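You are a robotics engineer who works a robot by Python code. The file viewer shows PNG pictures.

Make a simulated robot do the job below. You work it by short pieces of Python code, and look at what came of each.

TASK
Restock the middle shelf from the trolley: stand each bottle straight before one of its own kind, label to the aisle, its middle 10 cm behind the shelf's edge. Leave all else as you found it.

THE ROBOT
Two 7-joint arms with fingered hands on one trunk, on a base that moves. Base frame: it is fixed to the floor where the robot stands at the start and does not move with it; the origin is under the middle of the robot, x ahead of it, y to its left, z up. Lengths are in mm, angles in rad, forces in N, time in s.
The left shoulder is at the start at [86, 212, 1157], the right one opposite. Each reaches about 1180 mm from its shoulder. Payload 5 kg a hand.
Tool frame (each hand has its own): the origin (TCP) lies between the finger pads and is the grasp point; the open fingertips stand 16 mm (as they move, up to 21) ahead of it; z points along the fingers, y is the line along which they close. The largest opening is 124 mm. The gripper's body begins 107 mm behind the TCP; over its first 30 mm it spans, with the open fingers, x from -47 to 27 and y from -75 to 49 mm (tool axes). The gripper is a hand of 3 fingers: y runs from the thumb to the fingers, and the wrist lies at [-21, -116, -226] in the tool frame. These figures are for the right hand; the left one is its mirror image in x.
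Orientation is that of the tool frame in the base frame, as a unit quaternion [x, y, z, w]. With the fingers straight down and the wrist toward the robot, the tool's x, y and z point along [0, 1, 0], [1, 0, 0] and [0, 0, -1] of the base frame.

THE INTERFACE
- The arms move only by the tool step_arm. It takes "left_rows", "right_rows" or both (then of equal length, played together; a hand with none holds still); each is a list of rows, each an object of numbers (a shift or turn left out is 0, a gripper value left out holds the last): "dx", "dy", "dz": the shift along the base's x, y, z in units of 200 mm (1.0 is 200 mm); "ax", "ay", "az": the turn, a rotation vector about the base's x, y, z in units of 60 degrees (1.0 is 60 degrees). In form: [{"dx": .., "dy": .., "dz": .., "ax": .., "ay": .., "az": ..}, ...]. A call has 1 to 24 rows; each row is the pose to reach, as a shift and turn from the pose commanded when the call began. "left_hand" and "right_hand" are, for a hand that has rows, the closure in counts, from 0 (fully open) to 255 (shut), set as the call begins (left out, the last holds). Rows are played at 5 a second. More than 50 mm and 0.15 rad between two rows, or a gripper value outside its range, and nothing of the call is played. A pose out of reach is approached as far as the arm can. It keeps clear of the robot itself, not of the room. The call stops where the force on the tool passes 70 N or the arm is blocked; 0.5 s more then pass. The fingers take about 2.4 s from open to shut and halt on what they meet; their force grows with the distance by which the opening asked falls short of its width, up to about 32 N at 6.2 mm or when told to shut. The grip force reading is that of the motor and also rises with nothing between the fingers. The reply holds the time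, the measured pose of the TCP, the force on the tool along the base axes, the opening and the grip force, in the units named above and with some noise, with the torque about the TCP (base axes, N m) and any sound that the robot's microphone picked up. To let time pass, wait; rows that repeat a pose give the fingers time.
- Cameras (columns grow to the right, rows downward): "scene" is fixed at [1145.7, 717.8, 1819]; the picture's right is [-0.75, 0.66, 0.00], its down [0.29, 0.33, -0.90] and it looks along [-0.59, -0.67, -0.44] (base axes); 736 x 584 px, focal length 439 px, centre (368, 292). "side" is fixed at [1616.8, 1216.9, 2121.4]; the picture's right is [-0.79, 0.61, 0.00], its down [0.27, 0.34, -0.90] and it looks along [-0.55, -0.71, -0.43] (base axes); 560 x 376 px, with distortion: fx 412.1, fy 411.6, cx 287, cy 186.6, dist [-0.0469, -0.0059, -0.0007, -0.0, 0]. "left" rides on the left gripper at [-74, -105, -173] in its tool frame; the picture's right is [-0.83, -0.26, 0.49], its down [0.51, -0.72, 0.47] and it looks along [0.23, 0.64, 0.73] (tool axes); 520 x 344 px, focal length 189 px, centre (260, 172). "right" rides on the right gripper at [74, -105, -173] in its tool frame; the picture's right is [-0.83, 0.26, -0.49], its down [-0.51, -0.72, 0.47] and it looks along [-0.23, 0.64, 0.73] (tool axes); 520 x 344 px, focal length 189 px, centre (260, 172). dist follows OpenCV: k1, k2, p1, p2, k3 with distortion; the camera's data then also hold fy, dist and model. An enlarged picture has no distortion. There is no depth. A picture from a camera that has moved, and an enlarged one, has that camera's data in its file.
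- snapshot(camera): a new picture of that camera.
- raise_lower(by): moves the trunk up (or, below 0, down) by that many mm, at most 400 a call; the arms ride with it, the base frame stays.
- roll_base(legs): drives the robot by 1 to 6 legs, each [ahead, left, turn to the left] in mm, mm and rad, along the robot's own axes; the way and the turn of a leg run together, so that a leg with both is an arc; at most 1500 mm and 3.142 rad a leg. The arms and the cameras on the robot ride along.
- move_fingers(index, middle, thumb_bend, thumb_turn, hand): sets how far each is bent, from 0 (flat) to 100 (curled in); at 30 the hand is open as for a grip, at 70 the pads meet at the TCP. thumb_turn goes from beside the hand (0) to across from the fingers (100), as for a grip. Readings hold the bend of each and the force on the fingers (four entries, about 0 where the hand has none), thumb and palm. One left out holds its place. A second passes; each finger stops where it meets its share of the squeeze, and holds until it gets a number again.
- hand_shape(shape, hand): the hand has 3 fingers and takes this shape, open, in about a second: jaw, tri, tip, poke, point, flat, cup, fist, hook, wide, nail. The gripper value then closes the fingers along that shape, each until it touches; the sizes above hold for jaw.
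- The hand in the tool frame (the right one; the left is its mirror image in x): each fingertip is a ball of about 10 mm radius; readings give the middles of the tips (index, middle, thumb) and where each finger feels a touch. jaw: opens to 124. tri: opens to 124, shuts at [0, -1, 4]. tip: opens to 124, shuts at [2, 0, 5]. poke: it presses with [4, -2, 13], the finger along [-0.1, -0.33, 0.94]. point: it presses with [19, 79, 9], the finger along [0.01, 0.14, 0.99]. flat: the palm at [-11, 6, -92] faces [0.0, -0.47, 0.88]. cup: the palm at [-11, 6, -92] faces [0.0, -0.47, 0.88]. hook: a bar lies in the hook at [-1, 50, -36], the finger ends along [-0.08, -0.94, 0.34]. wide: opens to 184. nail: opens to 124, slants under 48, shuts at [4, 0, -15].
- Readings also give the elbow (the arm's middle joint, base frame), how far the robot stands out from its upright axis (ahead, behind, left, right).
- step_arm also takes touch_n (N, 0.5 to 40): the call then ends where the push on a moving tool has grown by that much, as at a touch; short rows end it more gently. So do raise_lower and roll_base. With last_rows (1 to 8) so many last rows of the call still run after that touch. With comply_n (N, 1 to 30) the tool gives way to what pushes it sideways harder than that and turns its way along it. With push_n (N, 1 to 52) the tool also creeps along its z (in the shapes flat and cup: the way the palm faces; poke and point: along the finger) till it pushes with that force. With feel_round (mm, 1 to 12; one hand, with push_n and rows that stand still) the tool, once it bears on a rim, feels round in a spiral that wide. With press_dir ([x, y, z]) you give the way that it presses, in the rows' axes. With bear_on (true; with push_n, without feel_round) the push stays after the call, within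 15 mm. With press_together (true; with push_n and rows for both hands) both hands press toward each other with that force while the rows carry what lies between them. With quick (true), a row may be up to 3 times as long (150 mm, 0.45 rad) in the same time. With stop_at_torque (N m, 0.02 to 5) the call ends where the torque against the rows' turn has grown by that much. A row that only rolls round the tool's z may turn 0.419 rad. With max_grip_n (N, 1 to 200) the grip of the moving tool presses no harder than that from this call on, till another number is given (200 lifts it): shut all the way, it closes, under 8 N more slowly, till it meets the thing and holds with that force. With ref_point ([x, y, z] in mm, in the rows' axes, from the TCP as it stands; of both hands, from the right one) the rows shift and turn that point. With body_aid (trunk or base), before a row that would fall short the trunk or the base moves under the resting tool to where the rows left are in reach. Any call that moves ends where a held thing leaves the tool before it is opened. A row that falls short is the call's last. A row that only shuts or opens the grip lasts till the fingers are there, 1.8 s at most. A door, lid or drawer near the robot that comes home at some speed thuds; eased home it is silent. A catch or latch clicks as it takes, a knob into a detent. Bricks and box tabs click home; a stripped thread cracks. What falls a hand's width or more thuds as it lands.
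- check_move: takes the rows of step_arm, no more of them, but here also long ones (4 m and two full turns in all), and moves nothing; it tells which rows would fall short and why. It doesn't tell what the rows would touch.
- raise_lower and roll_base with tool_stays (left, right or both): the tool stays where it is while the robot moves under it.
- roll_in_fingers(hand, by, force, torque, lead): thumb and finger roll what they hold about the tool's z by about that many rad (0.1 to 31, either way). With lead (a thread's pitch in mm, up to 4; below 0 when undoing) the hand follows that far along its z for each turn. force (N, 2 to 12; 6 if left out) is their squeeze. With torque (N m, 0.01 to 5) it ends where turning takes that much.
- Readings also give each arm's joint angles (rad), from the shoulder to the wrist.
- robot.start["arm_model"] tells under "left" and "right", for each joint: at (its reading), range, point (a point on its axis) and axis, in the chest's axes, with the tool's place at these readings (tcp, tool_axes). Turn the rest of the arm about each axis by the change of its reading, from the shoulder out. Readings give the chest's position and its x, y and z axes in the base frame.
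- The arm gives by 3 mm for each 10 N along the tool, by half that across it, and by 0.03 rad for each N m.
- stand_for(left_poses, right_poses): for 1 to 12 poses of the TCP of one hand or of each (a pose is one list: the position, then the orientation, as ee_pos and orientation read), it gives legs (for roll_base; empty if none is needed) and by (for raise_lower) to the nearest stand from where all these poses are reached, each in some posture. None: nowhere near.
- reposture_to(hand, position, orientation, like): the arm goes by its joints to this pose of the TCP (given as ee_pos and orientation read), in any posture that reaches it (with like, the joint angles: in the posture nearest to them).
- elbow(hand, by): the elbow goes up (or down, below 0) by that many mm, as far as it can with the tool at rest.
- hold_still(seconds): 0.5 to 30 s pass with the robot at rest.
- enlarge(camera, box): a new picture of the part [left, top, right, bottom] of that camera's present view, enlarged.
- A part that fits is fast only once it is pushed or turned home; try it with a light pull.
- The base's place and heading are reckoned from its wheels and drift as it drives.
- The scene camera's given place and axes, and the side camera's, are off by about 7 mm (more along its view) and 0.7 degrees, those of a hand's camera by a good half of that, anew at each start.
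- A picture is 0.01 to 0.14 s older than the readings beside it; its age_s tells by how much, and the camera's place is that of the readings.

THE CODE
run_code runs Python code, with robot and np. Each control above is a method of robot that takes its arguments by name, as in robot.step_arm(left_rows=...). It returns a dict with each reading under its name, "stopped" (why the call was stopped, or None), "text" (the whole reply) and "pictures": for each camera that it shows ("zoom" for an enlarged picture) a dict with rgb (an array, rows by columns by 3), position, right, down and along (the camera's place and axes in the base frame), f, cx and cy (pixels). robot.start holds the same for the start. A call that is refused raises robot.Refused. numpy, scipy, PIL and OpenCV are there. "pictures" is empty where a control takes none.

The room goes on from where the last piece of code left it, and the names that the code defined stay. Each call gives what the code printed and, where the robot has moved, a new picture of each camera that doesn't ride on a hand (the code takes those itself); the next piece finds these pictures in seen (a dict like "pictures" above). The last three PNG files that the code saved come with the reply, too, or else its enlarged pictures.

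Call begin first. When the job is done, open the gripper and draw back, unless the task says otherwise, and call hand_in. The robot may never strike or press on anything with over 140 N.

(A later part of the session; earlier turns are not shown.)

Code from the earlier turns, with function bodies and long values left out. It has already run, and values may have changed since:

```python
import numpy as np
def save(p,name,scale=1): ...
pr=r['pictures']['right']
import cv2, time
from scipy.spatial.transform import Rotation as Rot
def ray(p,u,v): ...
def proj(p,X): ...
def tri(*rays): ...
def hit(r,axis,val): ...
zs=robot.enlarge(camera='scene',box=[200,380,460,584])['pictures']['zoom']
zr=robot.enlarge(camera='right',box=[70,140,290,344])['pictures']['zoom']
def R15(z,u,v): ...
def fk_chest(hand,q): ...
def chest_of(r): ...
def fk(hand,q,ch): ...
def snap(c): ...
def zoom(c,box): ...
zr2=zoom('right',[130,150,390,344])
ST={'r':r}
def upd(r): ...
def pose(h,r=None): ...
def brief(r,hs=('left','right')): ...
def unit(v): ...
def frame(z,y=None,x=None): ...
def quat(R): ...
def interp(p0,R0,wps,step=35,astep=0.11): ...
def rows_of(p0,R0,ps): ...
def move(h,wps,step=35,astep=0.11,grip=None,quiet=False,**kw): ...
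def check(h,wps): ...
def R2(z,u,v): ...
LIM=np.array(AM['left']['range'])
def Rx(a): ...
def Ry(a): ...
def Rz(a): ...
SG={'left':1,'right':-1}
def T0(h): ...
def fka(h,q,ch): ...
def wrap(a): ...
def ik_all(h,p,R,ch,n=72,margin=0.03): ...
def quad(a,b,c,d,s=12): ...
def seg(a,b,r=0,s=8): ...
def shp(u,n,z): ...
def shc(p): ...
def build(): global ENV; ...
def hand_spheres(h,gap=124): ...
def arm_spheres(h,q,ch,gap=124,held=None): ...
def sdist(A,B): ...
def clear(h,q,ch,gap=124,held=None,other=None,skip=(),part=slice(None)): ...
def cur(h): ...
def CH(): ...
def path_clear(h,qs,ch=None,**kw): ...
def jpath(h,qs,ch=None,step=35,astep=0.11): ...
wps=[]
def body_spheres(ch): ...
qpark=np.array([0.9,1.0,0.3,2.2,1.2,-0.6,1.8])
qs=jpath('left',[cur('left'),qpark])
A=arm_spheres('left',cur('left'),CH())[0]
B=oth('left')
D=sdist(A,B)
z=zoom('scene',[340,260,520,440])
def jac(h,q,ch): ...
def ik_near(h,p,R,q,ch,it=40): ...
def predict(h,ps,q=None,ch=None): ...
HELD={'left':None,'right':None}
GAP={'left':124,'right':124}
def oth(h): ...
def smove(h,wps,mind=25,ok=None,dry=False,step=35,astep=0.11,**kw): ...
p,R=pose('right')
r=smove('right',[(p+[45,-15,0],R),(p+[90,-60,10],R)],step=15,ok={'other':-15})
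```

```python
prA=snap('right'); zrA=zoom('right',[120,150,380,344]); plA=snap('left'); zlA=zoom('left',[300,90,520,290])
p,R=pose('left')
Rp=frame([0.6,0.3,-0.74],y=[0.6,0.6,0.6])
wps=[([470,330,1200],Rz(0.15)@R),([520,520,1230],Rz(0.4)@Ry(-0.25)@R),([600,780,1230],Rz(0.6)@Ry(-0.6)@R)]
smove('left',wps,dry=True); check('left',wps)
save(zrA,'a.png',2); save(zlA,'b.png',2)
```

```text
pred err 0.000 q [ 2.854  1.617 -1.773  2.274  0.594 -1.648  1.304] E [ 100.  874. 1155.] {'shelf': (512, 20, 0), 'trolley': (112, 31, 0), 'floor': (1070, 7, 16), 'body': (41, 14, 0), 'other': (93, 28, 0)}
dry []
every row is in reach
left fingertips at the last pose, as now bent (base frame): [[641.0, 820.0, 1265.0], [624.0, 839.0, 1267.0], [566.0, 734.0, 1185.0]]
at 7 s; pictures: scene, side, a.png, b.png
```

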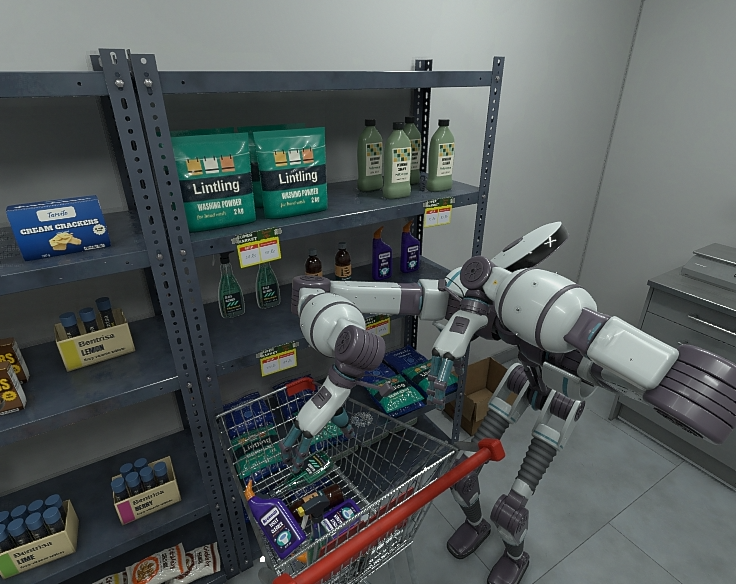

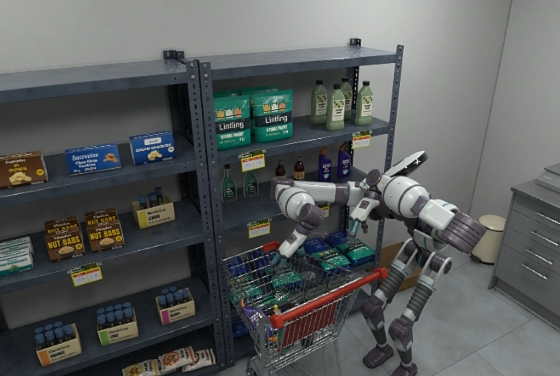

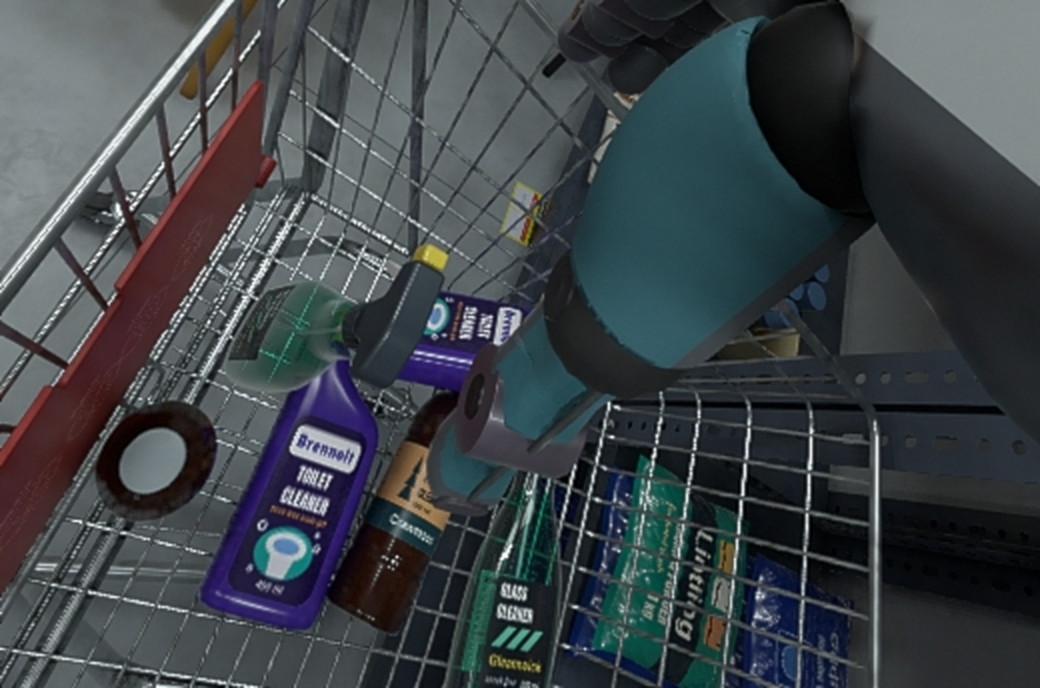

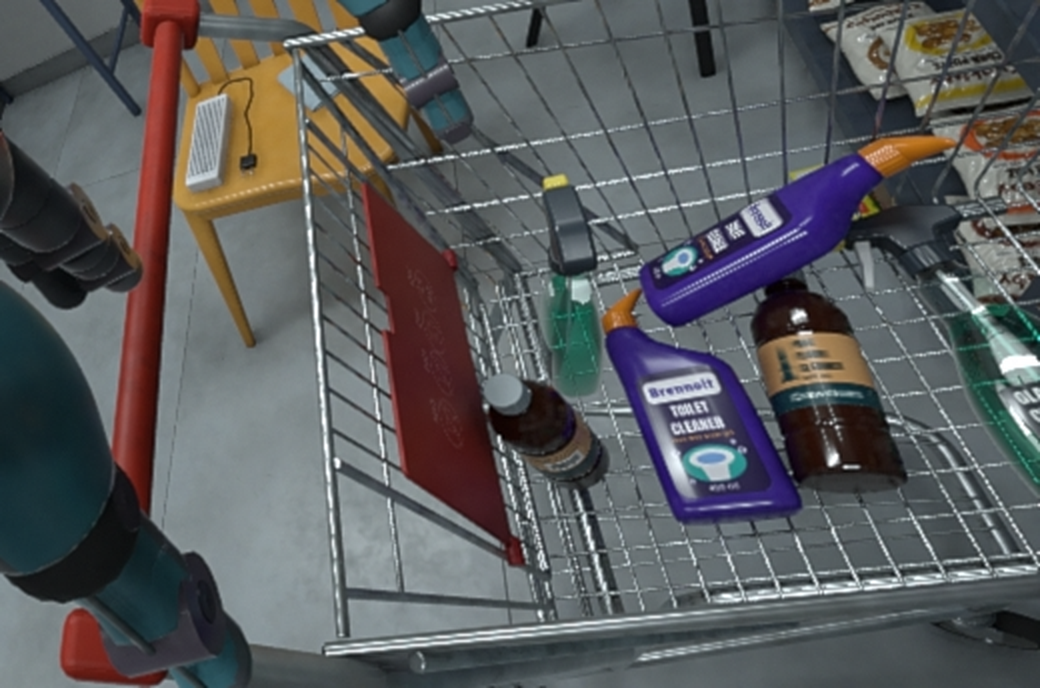

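```python
r=smove('left',wps)
def T(name,*obs):
    X,e=tri(*[R2(z,u,v) for z,u,v in obs]); print(name,X.round(1),e); return X
T('spray nozzle',(zrA,430,256),(zlA,555,181),(zr,563,84),(zr2,515,186))
T('spray head back',(zrA,373,380),(zlA,574,270),(zr,486,178),(zr2,462,285))
T('brown cap',(zrA,152,461),(zlA,503,390),(zr,274,230),(zr2,277,344))
T('p2 logo',(zrA,282,552),(zlA,715,463),(zr,431,421),(zr2,364,499))
T('p2 brand',(zrA,326,447),(zlA,680,388),(zr,489,335))
T('p1 logo',(zrA,436,316),(zlA,676,262),(zr,610,233),(zs,474,910))
T('p1 brand',(zrA,509,325),(zlA,760,216),(zr,683,249),(zs,397,786))
T('p1 tip',(zlA,955,143),(zs,290,580))
T('br tree top',(zlA,782,348),(zr,581,356))
T('br Crawmoor',(zrA,412,528),(zlA,826,395),(zr,566,425))
T('hinge far',(zrA,268,160),(zlA,450,255),(zr,455,57))
T('hinge near',(zlA,516,562),(zr,45,428),(zr2,88,541))
T('flap top far',(zrA,259,82),(zlA,364,184),(zr2,381,12))
T('rim rear far',(zlA,287,45),(pr,347,80))
T('rim rear near',(zlA,328,650),(zs,1440,420))
T('rim front far',(zrA,875,418),(zr2,955,408),(pr,682,485),(zs,92,215))
```

```text
pred err 0.000 q [ 2.854  1.617 -1.773  2.274  0.594 -1.648  1.304] E [ 100.  874. 1155.] {'shelf': (512, 20, 0), 'trolley': (112, 31, 0), 'floor': (1070, 7, 16), 'body': (41, 14, 0), 'other': (93, 28, 0)}
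t 10.7 stopped None base [-2.1, 182.5, -0.003] chest [69.1, 181.6, 1161.6] pitch 32.9
  left p [597.9, 779.8, 1228.0] q [0.316, 0.894, 0.272, 0.163] F [0.7, 0.3, 0.4] T [-0.02, -0.01, 0.03] gap 122.4 ff [0.0, 0.0, 0.0, 0.0, 0.1, 0.1]
     j [2.553, 1.623, -1.477, 2.276, 0.607, -1.644, 1.311] elbow [92.5, 873.6, 1155.0]
spray nozzle [783.4  52.7 831.8] [1.8, 6.6, 4.2, 1.3]
spray head back [707.3  61.  815.2] [2.7, 4.7, 2.7, 1.6]
brown cap [643.3 144.6 762.3] [1.4, 5.2, 3.8, 0.4]
p2 logo [602.2   8.4 606.3] [0.5, 6.6, 5.6, 1.3]
p2 brand [674.2   4.  606.4] [1.5, 6.0, 5.6]
p1 logo [791.8 -43.  635.6] [4.1, 7.0, 5.0, 3.3]
p1 brand [ 797.5 -106.5  666.6] [6.9, 8.0, 4.1, 4.0]
p1 tip [ 785.6 -231.1  700.4] [2.8, 2.8]
br tree top [677.9 -68.9 642.5] [7.2, 7.2]
br Crawmoor [635.  -84.1 621.8] [0.9, 3.4, 3.4]
hinge far [847.7 152.1 684. ] [3.3, 8.6, 6.1]
hinge near [524.3 180.9 693.2] [5.5, 4.0, 1.5]
flap top far [828.3 193.1 863.3] [1.8, 3.7, 4.1]
rim rear far [908.9 205.3 986.5] [3.2, 3.2]
rim rear near [439.1 253.8 963.4] [5.1, 5.1]
rim front far [ 799.5 -400.7  842.8] [4.6, 3.3, 1.4, 8.1]
at 11 s; pictures: scene, side
```

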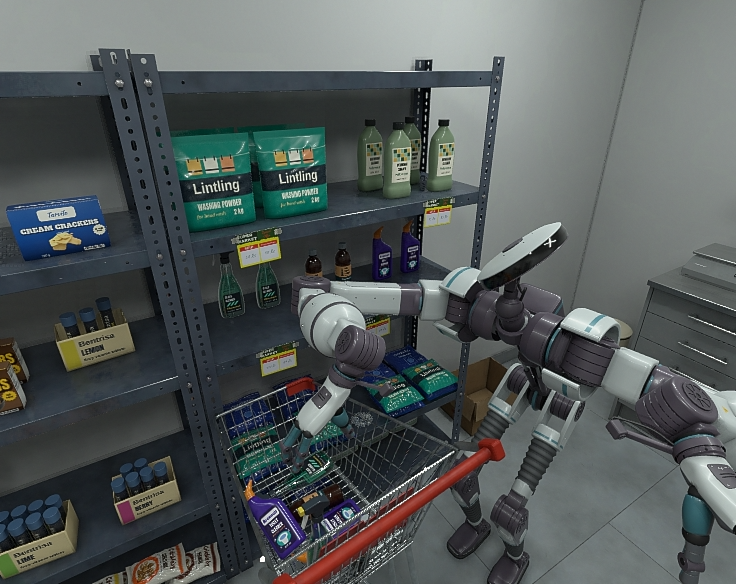

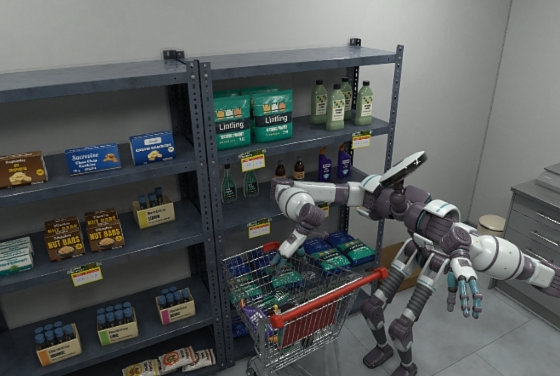

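```python
VIEWS=[]; STAND=[1]
def hires(c,n=4,keep=True,tag=''):
    rr=robot.snapshot(camera=c); b=rr['pictures'][c]; H,W=b['rgb'].shape[:2]
    img=np.zeros((H*n,W*n,3),np.uint8); P=[];A=[]
    for i in range(n):
        for j in range(n):
            z=robot.enlarge(camera=c,box=[W*j//n,H*i//n,W*(j+1)//n,H*(i+1)//n])['pictures']['zoom']
            img[H*i:H*(i+1),W*j:W*(j+1)]=z['rgb']; P.append(z['position']); A.append([z['right'],z['down'],z['along']])
            if i==0 and j==0: z0=z
    U,_,Vt=np.linalg.svd(np.mean(A,0)); M=U@Vt
    v=dict(rgb=img,position=np.mean(P,0),right=M[0],down=M[1],along=M[2],f=z0['f'],cx=z0['cx'],cy=z0['cy'],cam=c,stand=STAND[0],tag=tag,spread=np.std(P,0))
    if keep: v['id']=len(VIEWS); VIEWS.append(v)
    return v
t0=time.time(); v=hires('right'); print(time.time()-t0,{k:x for k,x in v.items() if k!='rgb'})
r=upd(robot.roll_base(legs=[[0,60,0]])); STAND[0]=2
r=upd(robot.raise_lower(by=150)); brief(r)
print(clear('right',cur('right'),CH()))
save(v,'a.png',0.6)
```

```text
16.83072781562805 {'position': array([ 659.3,  208.5, 1232. ]), 'right': array([ 0.204, -0.797,  0.569]), 'down': array([-0.812, -0.462, -0.356]), 'along': array([ 0.547, -0.39 , -0.741]), 'f': 755.8, 'cx': 1040.0, 'cy': 688.0, 'cam': 'right', 'stand': 1, 'tag': '', 'spread': array([0., 0., 0.]), 'id': 0}
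t 14.6 stopped None base [-2.5, 242.1, 0.002] chest [34.9, 243.9, 1310.0] pitch 20.9
  left p [600.3, 842.8, 1375.2] q [0.316, 0.895, 0.271, 0.162] F [-0.2, 0.4, 0.6] T [-0.01, 0.02, -0.03] gap 122.4 ff [0.0, 0.0, 0.1, 0.1, 0.1, 0.0]
     j [1.834, 1.56, -1.009, 2.211, 0.578, -1.63, 1.332] elbow [89.7, 934.1, 1317.6]
  right p [741.0, 166.6, 1209.8] q [0.746, 0.662, -0.071, 0.013] F [0.4, -0.1, 0.2] T [0.01, 0.04, 0.01] gap 124.0 ff [0.0, 0.1, 0.0, 0.1, 0.1, 0.0]
     j [2.054, 0.604, -1.424, 1.81, -2.012, 1.703, -1.93] elbow [464.8, -212.4, 1358.5]
{'shelf': (100, 7), 'trolley': (170, 27), 'floor': (1188, 27), 'body': (255, 4)}
at 15 s; pictures: scene, side, a.png
```

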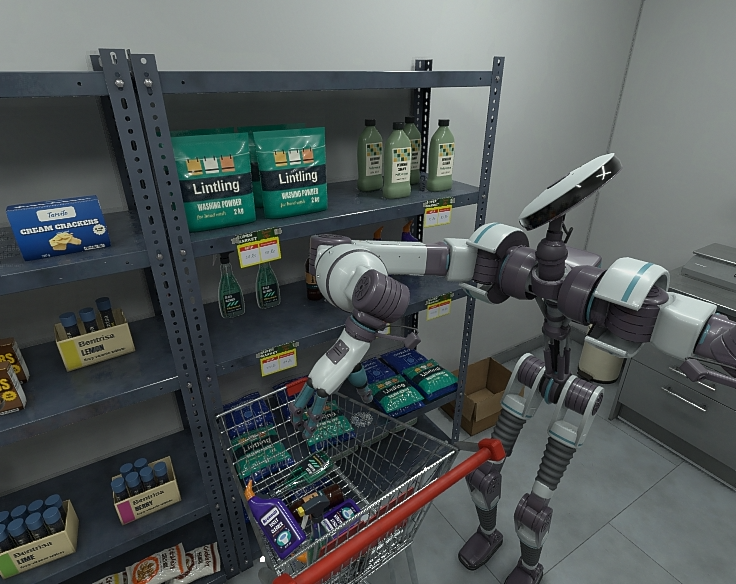

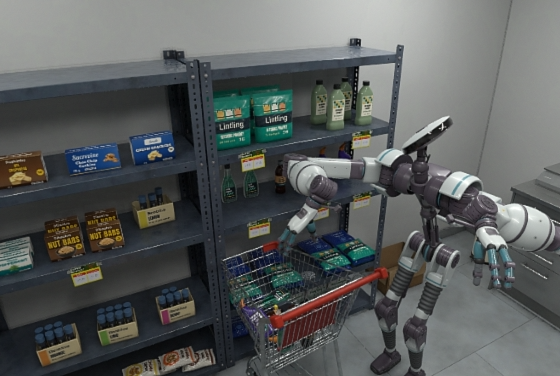

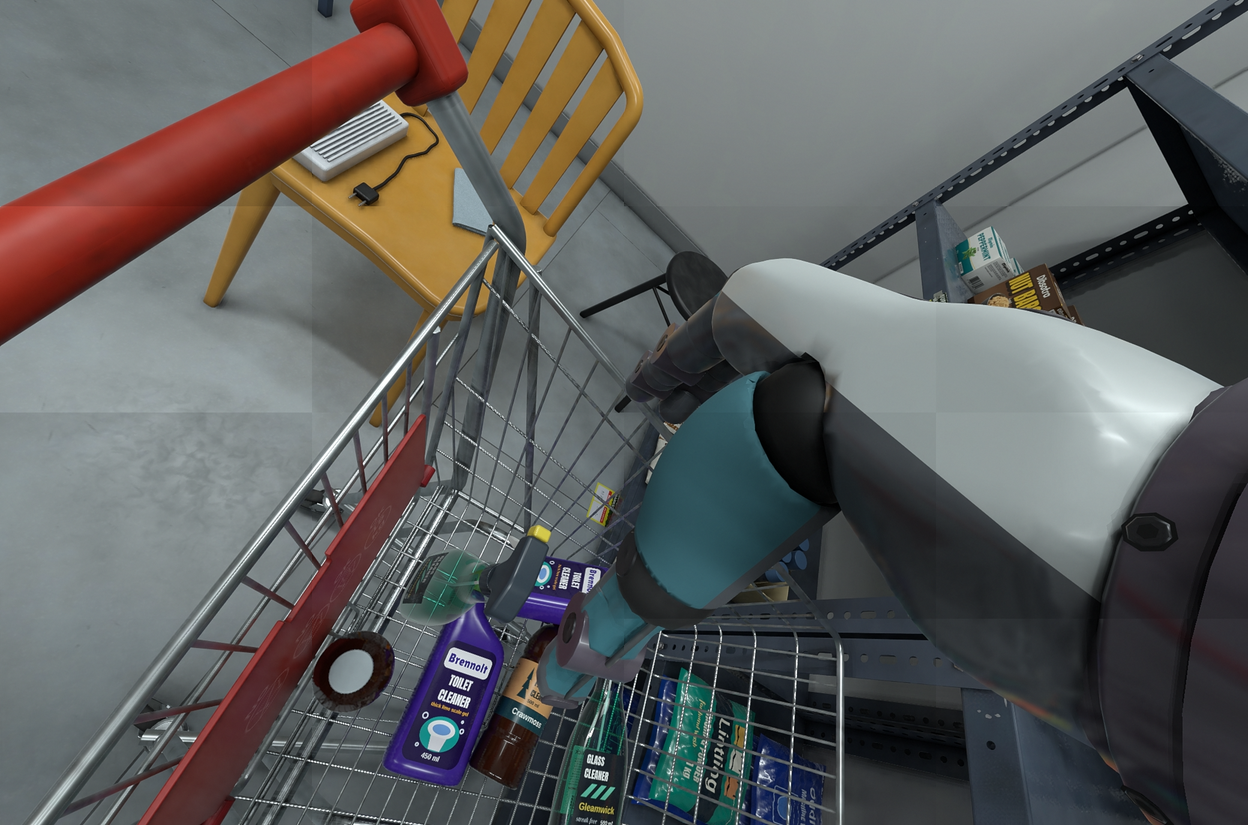

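```python
r=upd(robot.roll_base(legs=[[-30,120,0]])); STAND[0]=3; brief(r,('right',))
CAMT={'right':np.array([74,-105,-173.]),'left':np.array([-74,-105,-173.])}
def campose(h,cpos,target,ydir,off=None):
    # tool pose that puts the camera at cpos, and the target in the free part of the picture
    off=unit([0.30*(-SG[h]),0.45,0.84]) if off is None else unit(off)
    A=frame(off,y=[0,1,0]); B=frame(np.array(target,float)-cpos,y=ydir); R=B@A.T
    return np.array(cpos,float)-R@CAMT[h],R
cands=[([600,130,1300],[690,-30,620],[1,0,0]),([500,50,1250],[690,-30,620],[1,0.3,0]),([600,-20,1250],[690,-30,620],[0.8,0.6,0]),([750,100,1300],[690,-30,620],[0.7,-0.7,0])]
for cpos,t,yd in cands:
    p,R=campose('right',cpos,t,yd); print(p); smove('right',[(p,R)],dry=True)
```

```text
t 16.8 stopped None base [-29.6, 366.7, -0.003] chest [4.5, 366.8, 1310.8] pitch 20.8
  right p [709.8, 288.9, 1212.4] q [0.746, 0.662, -0.07, 0.014] F [0.0, 0.0, -0.8] T [-0.05, 0.02, 0.01] gap 124.0 ff [0.0, 0.0, 0.0, 0.0, 0.0, 0.0]
     j [2.056, 0.604, -1.422, 1.812, -2.011, 1.703, -1.93] elbow [434.6, -88.0, 1355.4]
[ 653.103  -32.29  1168.577]
pred err 0.000 q [ 2.098  1.013 -1.587  1.869 -2.046  1.797 -2.582] E [ 303. -232. 1350.] {'shelf': (55, 7, 9), 'trolley': (124, 27, 0), 'floor': (1127, 27, 9), 'body': (259, 4, 0), 'other': (375, 0, 0)}
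dry []
[ 613.766  -80.203 1121.414]
pred err 0.000 q [ 2.013  1.284 -1.569  2.091 -2.146  1.469 -2.805] E [ 193. -294. 1318.] {'shelf': (-10, 7, 11), 'trolley': (122, 27, 0), 'floor': (1087, 27, 11), 'body': (259, 4, 0), 'other': (375, 0, 0)}
dry ['shelf']
[ 725.399 -105.39  1096.985]
pred err 0.143 q [ 2.673  0.933 -2.566  1.783 -1.804  0.867 -3.002] E [ 266. -217. 1485.] {'shelf': (52, 7, 8), 'trolley': (119, 27, 0), 'floor': (1049, 27, 11), 'body': (259, 4, 0), 'other': (375, 0, 0)}
dry ['reach']
[ 669.145  -42.568 1160.119]
pred err 0.000 q [ 2.195  0.869 -1.777  1.521 -1.769  1.984 -2.001] E [ 349. -187. 1384.] {'shelf': (105, 7, 9), 'trolley': (124, 27, 0), 'floor': (1115, 27, 9), 'body': (258, 4, 0), 'other': (374, 0, 0)}
dry []
at 17 s; pictures: scene, side
```

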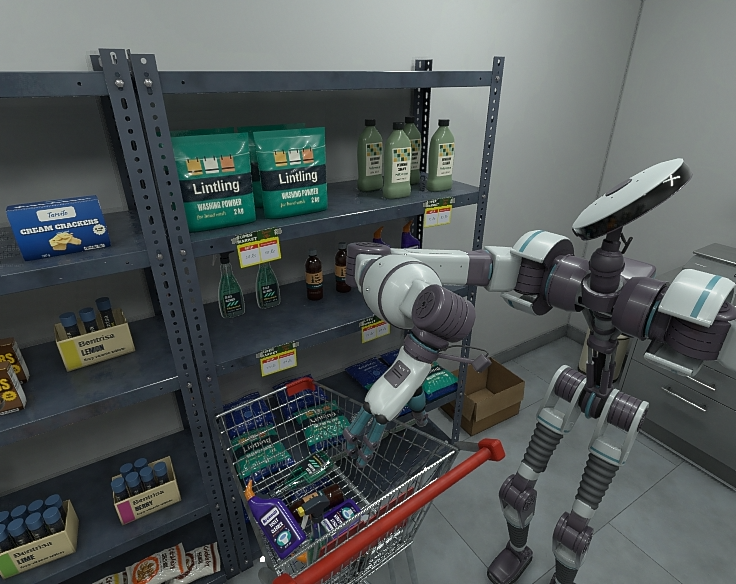

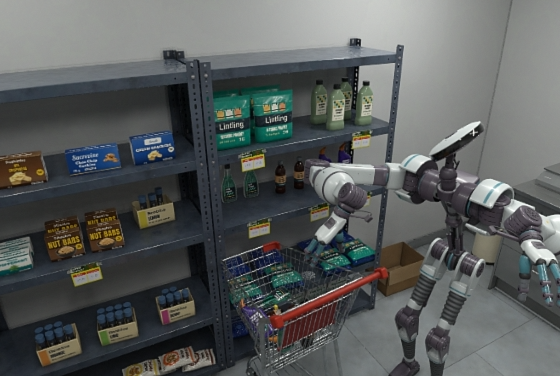

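```python
LOG=[]
def run(h,ps,mind=25,ok=None,chunk=8,grip=None,quiet=False,**kw):
    ok=ok or {}; p0,R0=pose(h); first=True; r=ST['r']
    while ps:
        qs,e=predict(h,ps); pc=path_clear(h,qs,gap=GAP[h],held=HELD[h],other=oth(h))
        if first and not quiet: print('pred err %.3f'%e,'q',qs[-1],'E',fka(h,qs[-1],CH())['E'].round(),pc)
        bad=[n for n,(d,i,j) in pc.items() if d<ok.get(n,mind)]
        if e>0.02: bad.append('reach')
        if bad: brief(ST['r'],(h,)); raise RuntimeError('refused %s %s, rows left %d'%(bad,pc,len(ps)))
        first=False
        n=len(ps) if len(ps)<=chunk else min(chunk,(len(ps)+1)//2)
        c,ps=ps[:n],ps[n:]
        a={h+'_rows':rows_of(p0,R0,c)}
        if grip is not None: a[h+'_hand']=int(grip)
        qa=cur(h); r=upd(robot.step_arm(**a,**kw)); LOG.append((h,qa,qs[n-1],cur(h),CH(),c))
        if r['stopped']:
            brief(r,(h,))
            if 'touch_n' in kw and 'touch' in r['stopped']: return r
            raise RuntimeError('stopped: '+r['stopped'])
        e=np.linalg.norm(pose(h)[0]-c[-1][0])
        if e>12 and 'push_n' not in kw: brief(r,(h,)); raise RuntimeError('OFF by %.1f'%e)
        p0,R0=c[-1]
    if not quiet: brief(r,(h,))
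    return r
def go(h,wps,step=35,astep=0.11,**kw): return run(h,interp(*pose(h),wps,step,astep),**kw)
p,R=campose('right',[760,90,1300],[690,-30,620],[0.7,-0.7,0]); go('right',[(p,R)]); v1=hires('right')
p,R=campose('right',[580,130,1280],[690,-30,620],[1,0,0]); go('right',[(p,R)]); v2=hires('right')
save(v1,'a.png',0.7); save(v2,'b.png',0.7)
```

```text
pred err 0.000 q [ 2.189  0.862 -1.776  1.477 -1.765  1.977 -2.035] E [ 352. -185. 1383.] {'shelf': (108, 7, 9), 'trolley': (124, 27, 0), 'floor': (1113, 27, 9), 'body': (258, 4, 0), 'other': (374, 0, 0)}
t 20.0 stopped None base [-29.6, 366.7, -0.003] chest [3.8, 365.8, 1311.3] pitch 20.6
  right p [676.4, -51.7, 1158.2] q [0.866, 0.374, -0.32, -0.093] F [-0.1, 0.0, 0.1] T [0.01, 0.0, -0.02] gap 124.0 ff [0.1, 0.0, 0.0, 0.0, 0.0, 0.0]
     j [2.34, 0.824, -2.026, 1.473, -1.635, 1.859, -2.018] elbow [346.1, -176.0, 1430.5]
pred err 0.000 q [ 2.432  0.997 -2.051  1.938 -1.947  1.591 -2.45 ] E [ 282. -230. 1428.] {'shelf': (55, 7, 7), 'trolley': (253, 27, 0), 'floor': (1112, 27, 0), 'body': (273, 4, 0), 'other': (382, 0, 0)}
t 22.1 stopped None base [-29.6, 366.7, -0.003] chest [4.6, 364.3, 1310.3] pitch 20.7
  right p [639.8, -32.0, 1153.6] q [0.662, 0.677, -0.306, 0.097] F [0.0, 0.1, 0.3] T [0.01, -0.01, -0.01] gap 124.0 ff [0.0, 0.0, 0.0, 0.0, 0.0, 0.1]
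     j [2.447, 0.995, -2.061, 1.944, -1.948, 1.583, -2.449] elbow [281.0, -229.5, 1429.9]
at 22 s; pictures: scene, side, a.png, b.png
```

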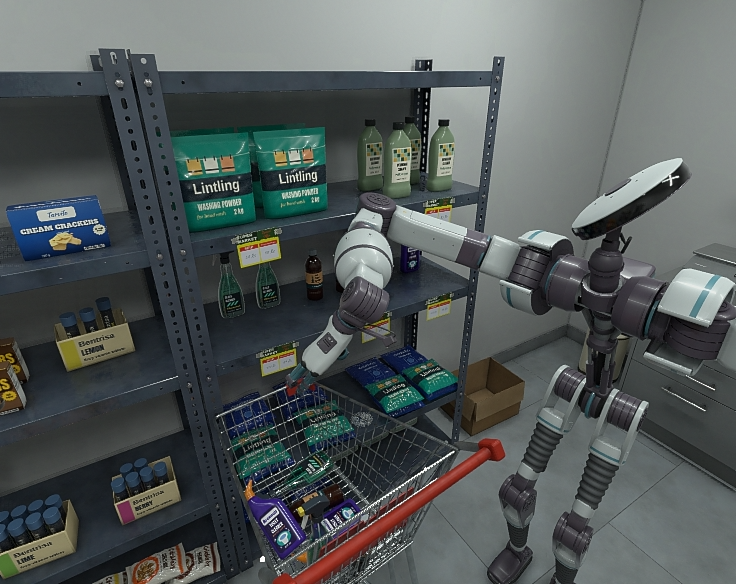

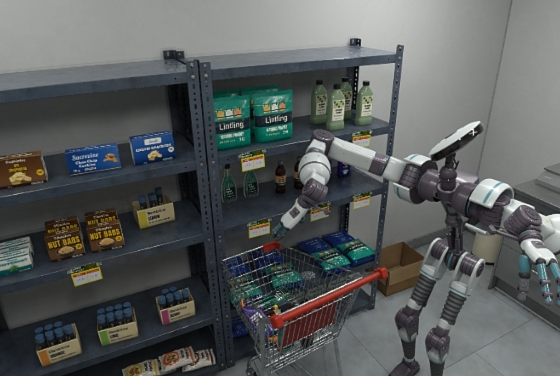

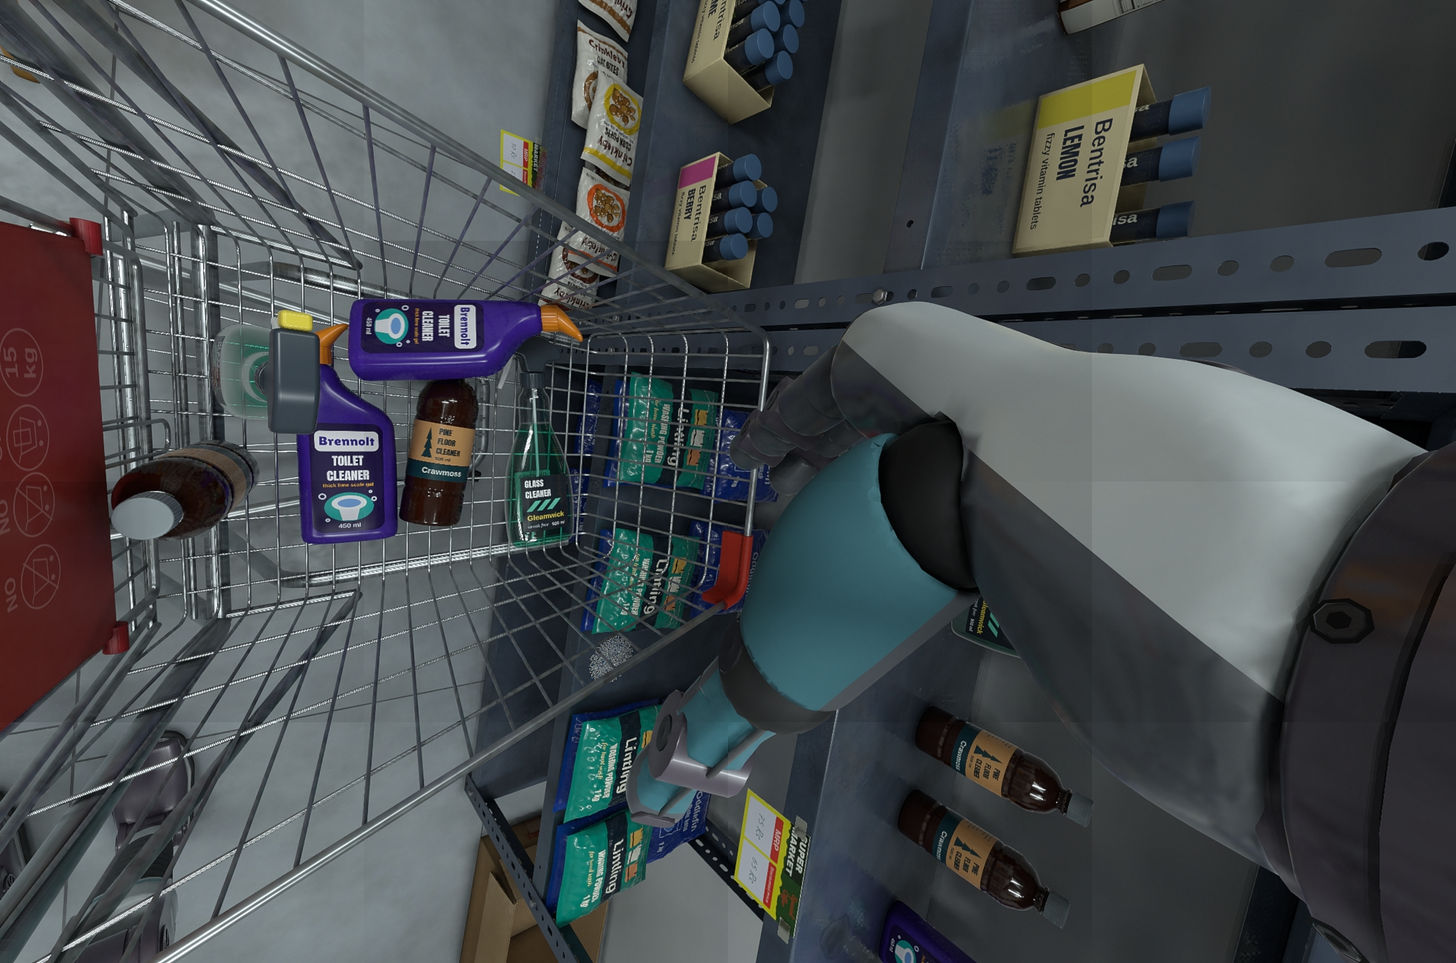

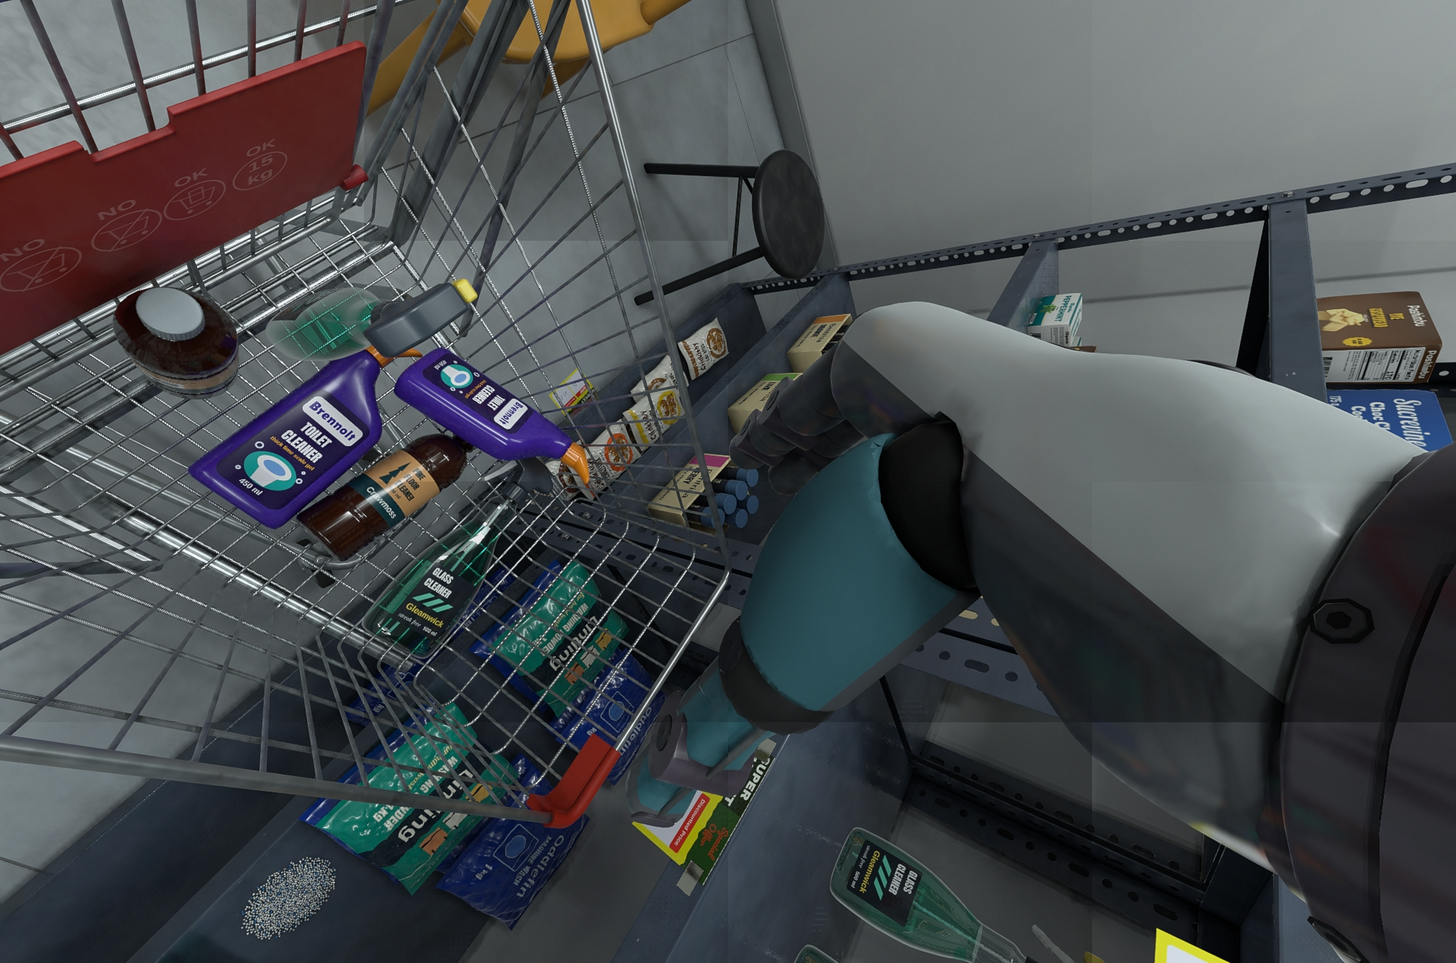

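```python
def dry(h,wps,q=None,ch=None,p0=None):
    ch=ch or CH(); q=cur(h) if q is None else q; k=fka(h,q,ch)
    ps=interp(k['p'],k['R'],wps); qs,e=predict(h,ps,q,ch); pc=path_clear(h,qs,ch,gap=GAP[h],held=HELD[h],other=oth(h))
    print('err %.3f'%e,'q',qs[-1],'E',fka(h,qs[-1],ch)['E'].round(),pc); return qs[-1]
q=None
SV=[([650,120,1280],[450,-550,950],[0.3,0,1]),([600,100,1250],[350,-550,1050],[-0.5,0,1]),([560,60,1230],[100,-550,1050],[-1,0,0.4])]
for cpos,t,yd in SV:
    p,R=campose('right',cpos,t,yd); print(p); q=dry('right',[(p,R)],q)
q=None
SV=[([650,120,1280],[450,-550,950],[1,0,0.3]),([500,150,1200],[250,-550,1050],[1,0,0.])]
for cpos,t,yd in SV:
    p,R=campose('right',cpos,t,yd); print(p); q=dry('right',[(p,R)],q)
```

```text
[ 490.518  -24.598 1270.685]
err 0.409 q [ 2.866  0.465 -2.566  2.02  -1.263  2.007 -0.842] E [ 307.  -44. 1636.] {'shelf': (61, 7, 0), 'trolley': (212, 20, 7), 'floor': (1123, 27, 0), 'body': (224, 4, 15), 'other': (369, 0, 14)}
[ 422.921   -0.129 1178.955]
err 0.218 q [ 2.684  0.492 -2.566  2.129 -0.937  2.007  0.379] E [ 359.  -56. 1575.] {'shelf': (274, 7, 0), 'trolley': (168, 22, 8), 'floor': (1106, 22, 8), 'body': (224, 4, 0), 'other': (368, 0, 0)}
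[ 395.083    2.118 1103.976]
err 0.007 q [ 2.505  0.626 -2.564  2.029 -0.841  1.978  1.105] E [ 375. -112. 1494.] {'shelf': (199, 7, 6), 'trolley': (138, 14, 5), 'floor': (1063, 22, 6), 'body': (253, 4, 0), 'other': (370, 0, 0)}
[ 600.907  -84.733 1325.874]
err 0.176 q [ 2.752  0.522 -2.566  1.718 -1.845  2.007 -2.396] E [ 335.  -69. 1593.] {'shelf': (71, 7, 0), 'trolley': (247, 20, 4), 'floor': (1130, 27, 0), 'body': (249, 4, 9), 'other': (371, 0, 8)}
[ 473.584  -44.395 1289.122]
err 0.419 q [ 2.844  0.427 -2.566  2.121 -1.612  2.007 -2.287] E [ 319.  -28. 1635.] {'shelf': (265, 7, 1), 'trolley': (194, 20, 4), 'floor': (1237, 20, 4), 'body': (219, 4, 4), 'other': (367, 0, 4)}
at 22 s; pictures: none, as the robot has not moved
```

```python
def mclear(h,q,ch,other,held=None,gap=124,skip=(),bodyoff=0):
    A,k=arm_spheres(h,q,ch,gap,held); m=1e9
    for n,t in ENV.items():
        if n in skip: continue
        m=min(m,(t.query(A[:,:3],distance_upper_bound=400)[0]-A[:,3]).min())
    m=min(m,sdist(A[4:],np.vstack([body_spheres(ch),leg_spheres(ch)])).min()+bodyoff)
    if other is not None: m=min(m,sdist(A,other).min())
    if held is not None: m=min(m,sdist(A[-len(held):],A[:13]).min())
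    m=min(m,sdist(A[18:],A[:7]).min()+20)
    return m
def leg_spheres(ch):
    c,C=ch; yv=C[:,1]; xv=np.cross(yv,[0,0,1]); b=c-C[:,0]*0-C@np.array([0,0,0])
    pitch=np.arcsin(np.clip(C[2,2]*0+np.dot(C[:,2],xv),-1,1)); b=c-xv*(np.interp(pitch,[0.2,0.363,0.568,0.9],[10,35,69,110])); b=np.array([b[0],b[1],0.])
    L=[]
    for s in (-1,1):
        for x,z,r in ((20,60,110),(60,250,90),(120,430,100),(40,600,100),(-80,760,110)): L.append([*(b+xv*x+yv*s*100+[0,0,z]),r])
    return np.array(L)
def edge_ok(f,a,b,res=0.06):
    n=int(np.abs(b-a).max()/res)+1
    return all(f(a+(b-a)*s) for s in np.random.permutation(np.linspace(0,1,n+1)[1:]))
def rrt(h,qa,qb,ch=None,other='cur',mind=45,extra=None,iters=3000,seed=0):
    ch=ch or CH(); other=oth(h) if isinstance(other,str) else other; rng=np.random.default_rng(seed)
    qa=np.array(qa,float);qb=np.array(qb,float)
    mc=lambda q: mclear(h,q,ch,other,HELD[h],GAP[h])
    ca,cb=mc(qa),mc(qb)
    def f(q):
        need=min(mind,ca-2+60*np.abs(q-qa).max(),cb-2+60*np.abs(q-qb).max())
        return mc(q)>need and (extra is None or extra(q))
    if edge_ok(f,qa,qb): return [qa,qb]
    Ta=([qa],[-1]);Tb=([qb],[-1]); lo=np.maximum(LIM[:,0]+.05,np.minimum(qa,qb)-1.0); hi=np.minimum(LIM[:,1]-.05,np.maximum(qa,qb)+1.0)
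    def ext(T,q,mx):
        i=int(np.argmin(np.linalg.norm(np.array(T[0])-q,axis=1)))
        for _ in range(mx):
            d=q-T[0][i]; n=np.linalg.norm(d); qn=q if n<0.4 else T[0][i]+d*0.4/n
            if not edge_ok(f,T[0][i],qn): return i,False
            T[0].append(qn);T[1].append(i); i=len(T[0])-1
            if n<0.4: return i,True
        return i,False
    def back(T,i):
        o=[]
        while i>=0: o.append(T[0][i]); i=T[1][i]
        return o
    t0=time.time()
    for it in range(iters):
        if time.time()-t0>40: break
        A,B=(Ta,Tb) if it%2==0 else (Tb,Ta)
        i,_=ext(A,rng.uniform(lo,hi),3); j,okk=ext(B,A[0][i],50)
        if okk:
            P=back(A,i)[::-1]+back(B,j)[1:]
            if A is Tb: P=P[::-1]
            for _ in range(120):
                if len(P)<3: break
                i,j=sorted(rng.choice(len(P)-1,2,replace=False)); a=P[i]+(P[i+1]-P[i])*rng.random(); b=P[j]+(P[j+1]-P[j])*rng.random()
                if edge_ok(f,a,b): P=P[:i+1]+[a,b]+P[j+1:]
            Q=[P[0]];i=0
            while i<len(P)-1:
                j=len(P)-1
                while j>i+1 and not edge_ok(f,P[i],P[j]): j-=1
                Q.append(P[j]); i=j
            return Q
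    return None
def dense(P,dq=0.45):
    out=[]
    for a,b in zip(P[:-1],P[1:]):
        n=int(np.ceil(np.abs(b-a).max()/dq)); out+=[a+(b-a)*i/n for i in range(1,n+1)]
    return out
def show(h,P,ch=None,dq=0.45):
    ch=ch or CH()
    for q in dense(P,dq): k=fka(h,q,ch); print(q,'E',k['E'].round(),'W',k['W'].round(),'p',k['p'].round(),round(mclear(h,q,ch,oth(h),HELD[h],GAP[h])))
def jgo(h,P,dq=0.45,quiet=False):
    for q in dense(P,dq):
        k=fka(h,q,CH())
        r=upd(robot.reposture_to(hand=h,position=[float(v) for v in k['p']],orientation=quat(k['R']),like=[float(v) for v in q]))
        d=np.abs(cur(h)-q).max()
        if r['stopped'] or d>0.2: brief(r,(h,)); raise RuntimeError('jgo: %s dev %.2f wanted %s'%(r['stopped'],d,q))
    if not quiet: brief(r,(h,))
    return r
TR=dict(rim=[[530,-385,825],[800,-405,835],[909,205,985],[440,250,970]],flo=[[545,-270,610],[795,-290,610],[850,150,570],[520,180,570]],handle=[[433,335,1046],[965,288,1046]]); build()
QP=np.array([-0.1,0.3,0.0,2.35,1.2,-0.4,0.4])
k=fka('right',QP,CH()); print(k['E'],k['W'],k['p'],k['R'],clear('right',QP,CH()))
t0=time.time(); P=rrt('right',cur('right'),QP,mind=70); print(time.time()-t0,len(P)); show('right',P)
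```

```text
[-148.167   11.315  877.977] [276.956  95.404 970.166] [467.434 263.152 986.428] [[-0.18   0.898  0.4  ]
 [ 0.239 -0.355  0.904]
 [ 0.954  0.259 -0.15 ]] {'shelf': (238, 7), 'trolley': (5, 31), 'floor': (794, 7), 'body': (113, 4)}
Traceback (most recent call last):
  File "code22", line 82, in <module>
    t0=time.time(); P=rrt('right',cur('right'),QP,mind=70); print(time.time()-t0,len(P)); show('right',P)
                                                                                 ~~~^^^
TypeError: object of type 'NoneType' has no len()
at 22 s; pictures: none, as the robot has not moved
```

```python
p,R=campose('right',[690,230,1330],[690,-50,620],[0.9,-0.3,0]); go('right',[(p,R)]); v3=hires('right')
r=upd(robot.roll_base(legs=[[-100,330,0]])); STAND[0]=4
vs=hires('scene'); save(vs,'a.png',0.5); save(v3,'b.png',0.7)
print(mclear('right',QP,CH(),oth('right')))
t0=time.time(); P=rrt('right',cur('right'),QP,mind=70); print(time.time()-t0,len(P)); show('right',P)
```

```text
pred err 0.000 q [ 2.434  0.669 -2.028  1.63  -1.747  1.868 -2.249] E [ 378. -119. 1479.] {'shelf': (88, 7, 0), 'trolley': (247, 20, 1), 'floor': (1130, 27, 0), 'body': (263, 4, 3), 'other': (376, 0, 3)}
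t 23.5 stopped None base [-29.6, 366.8, -0.003] chest [5.2, 364.4, 1310.7] pitch 20.8
  right p [682.7, 44.9, 1218.5] q [0.753, 0.537, -0.376, 0.054] F [-0.8, 0.1, 0.7] T [0.02, 0.0, 0.0] gap 124.0 ff [0.0, 0.0, 0.0, 0.0, 0.0, 0.0]
     j [2.456, 0.661, -2.061, 1.628, -1.726, 1.85, -2.239] elbow [376.7, -114.3, 1487.0]
86.75311542303723
2.6569042205810547 3
[ 2.157  0.717 -1.794  1.759 -1.358  1.495 -1.84 ] E [ 300.  194. 1381.] W [ 563.  549. 1341.] p [ 511.  584. 1094.] 189
[ 1.858  0.773 -1.527  1.889 -0.987  1.143 -1.44 ] E [ 291.  174. 1277.] W [ 518.  554. 1280.] p [ 431.  741. 1131.] 143
[ 1.559  0.829 -1.26   2.018 -0.617  0.79  -1.041] E [ 253.  153. 1186.] W [ 470.  535. 1237.] p [ 423.  785. 1231.] 88
[ 1.261  0.885 -0.993  2.148 -0.247  0.437 -0.642] E [ 192.  131. 1115.] W [ 418.  501. 1208.] p [ 470.  739. 1280.] 76
[ 0.92   0.738 -0.745  2.198  0.115  0.228 -0.381] E [ 143.  178. 1003.] W [ 381.  523. 1149.] p [ 491.  730. 1246.] 79
[ 0.58   0.592 -0.497  2.249  0.477  0.019 -0.121] E [ 43. 230. 914.] W [ 334.  513. 1090.] p [ 494.  696. 1165.] 126
[ 0.24   0.446 -0.248  2.299  0.838 -0.191  0.14 ] E [-94. 284. 867.] W [ 271.  477. 1028.] p [ 453.  650. 1067.] 142
[-0.1   0.3   0.    2.35  1.2  -0.4   0.4 ] E [-247.  341.  879.] W [178. 425. 971.] p [369. 593. 987.] 87
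at 27 s; pictures: scene, side, a.png, b.png
```

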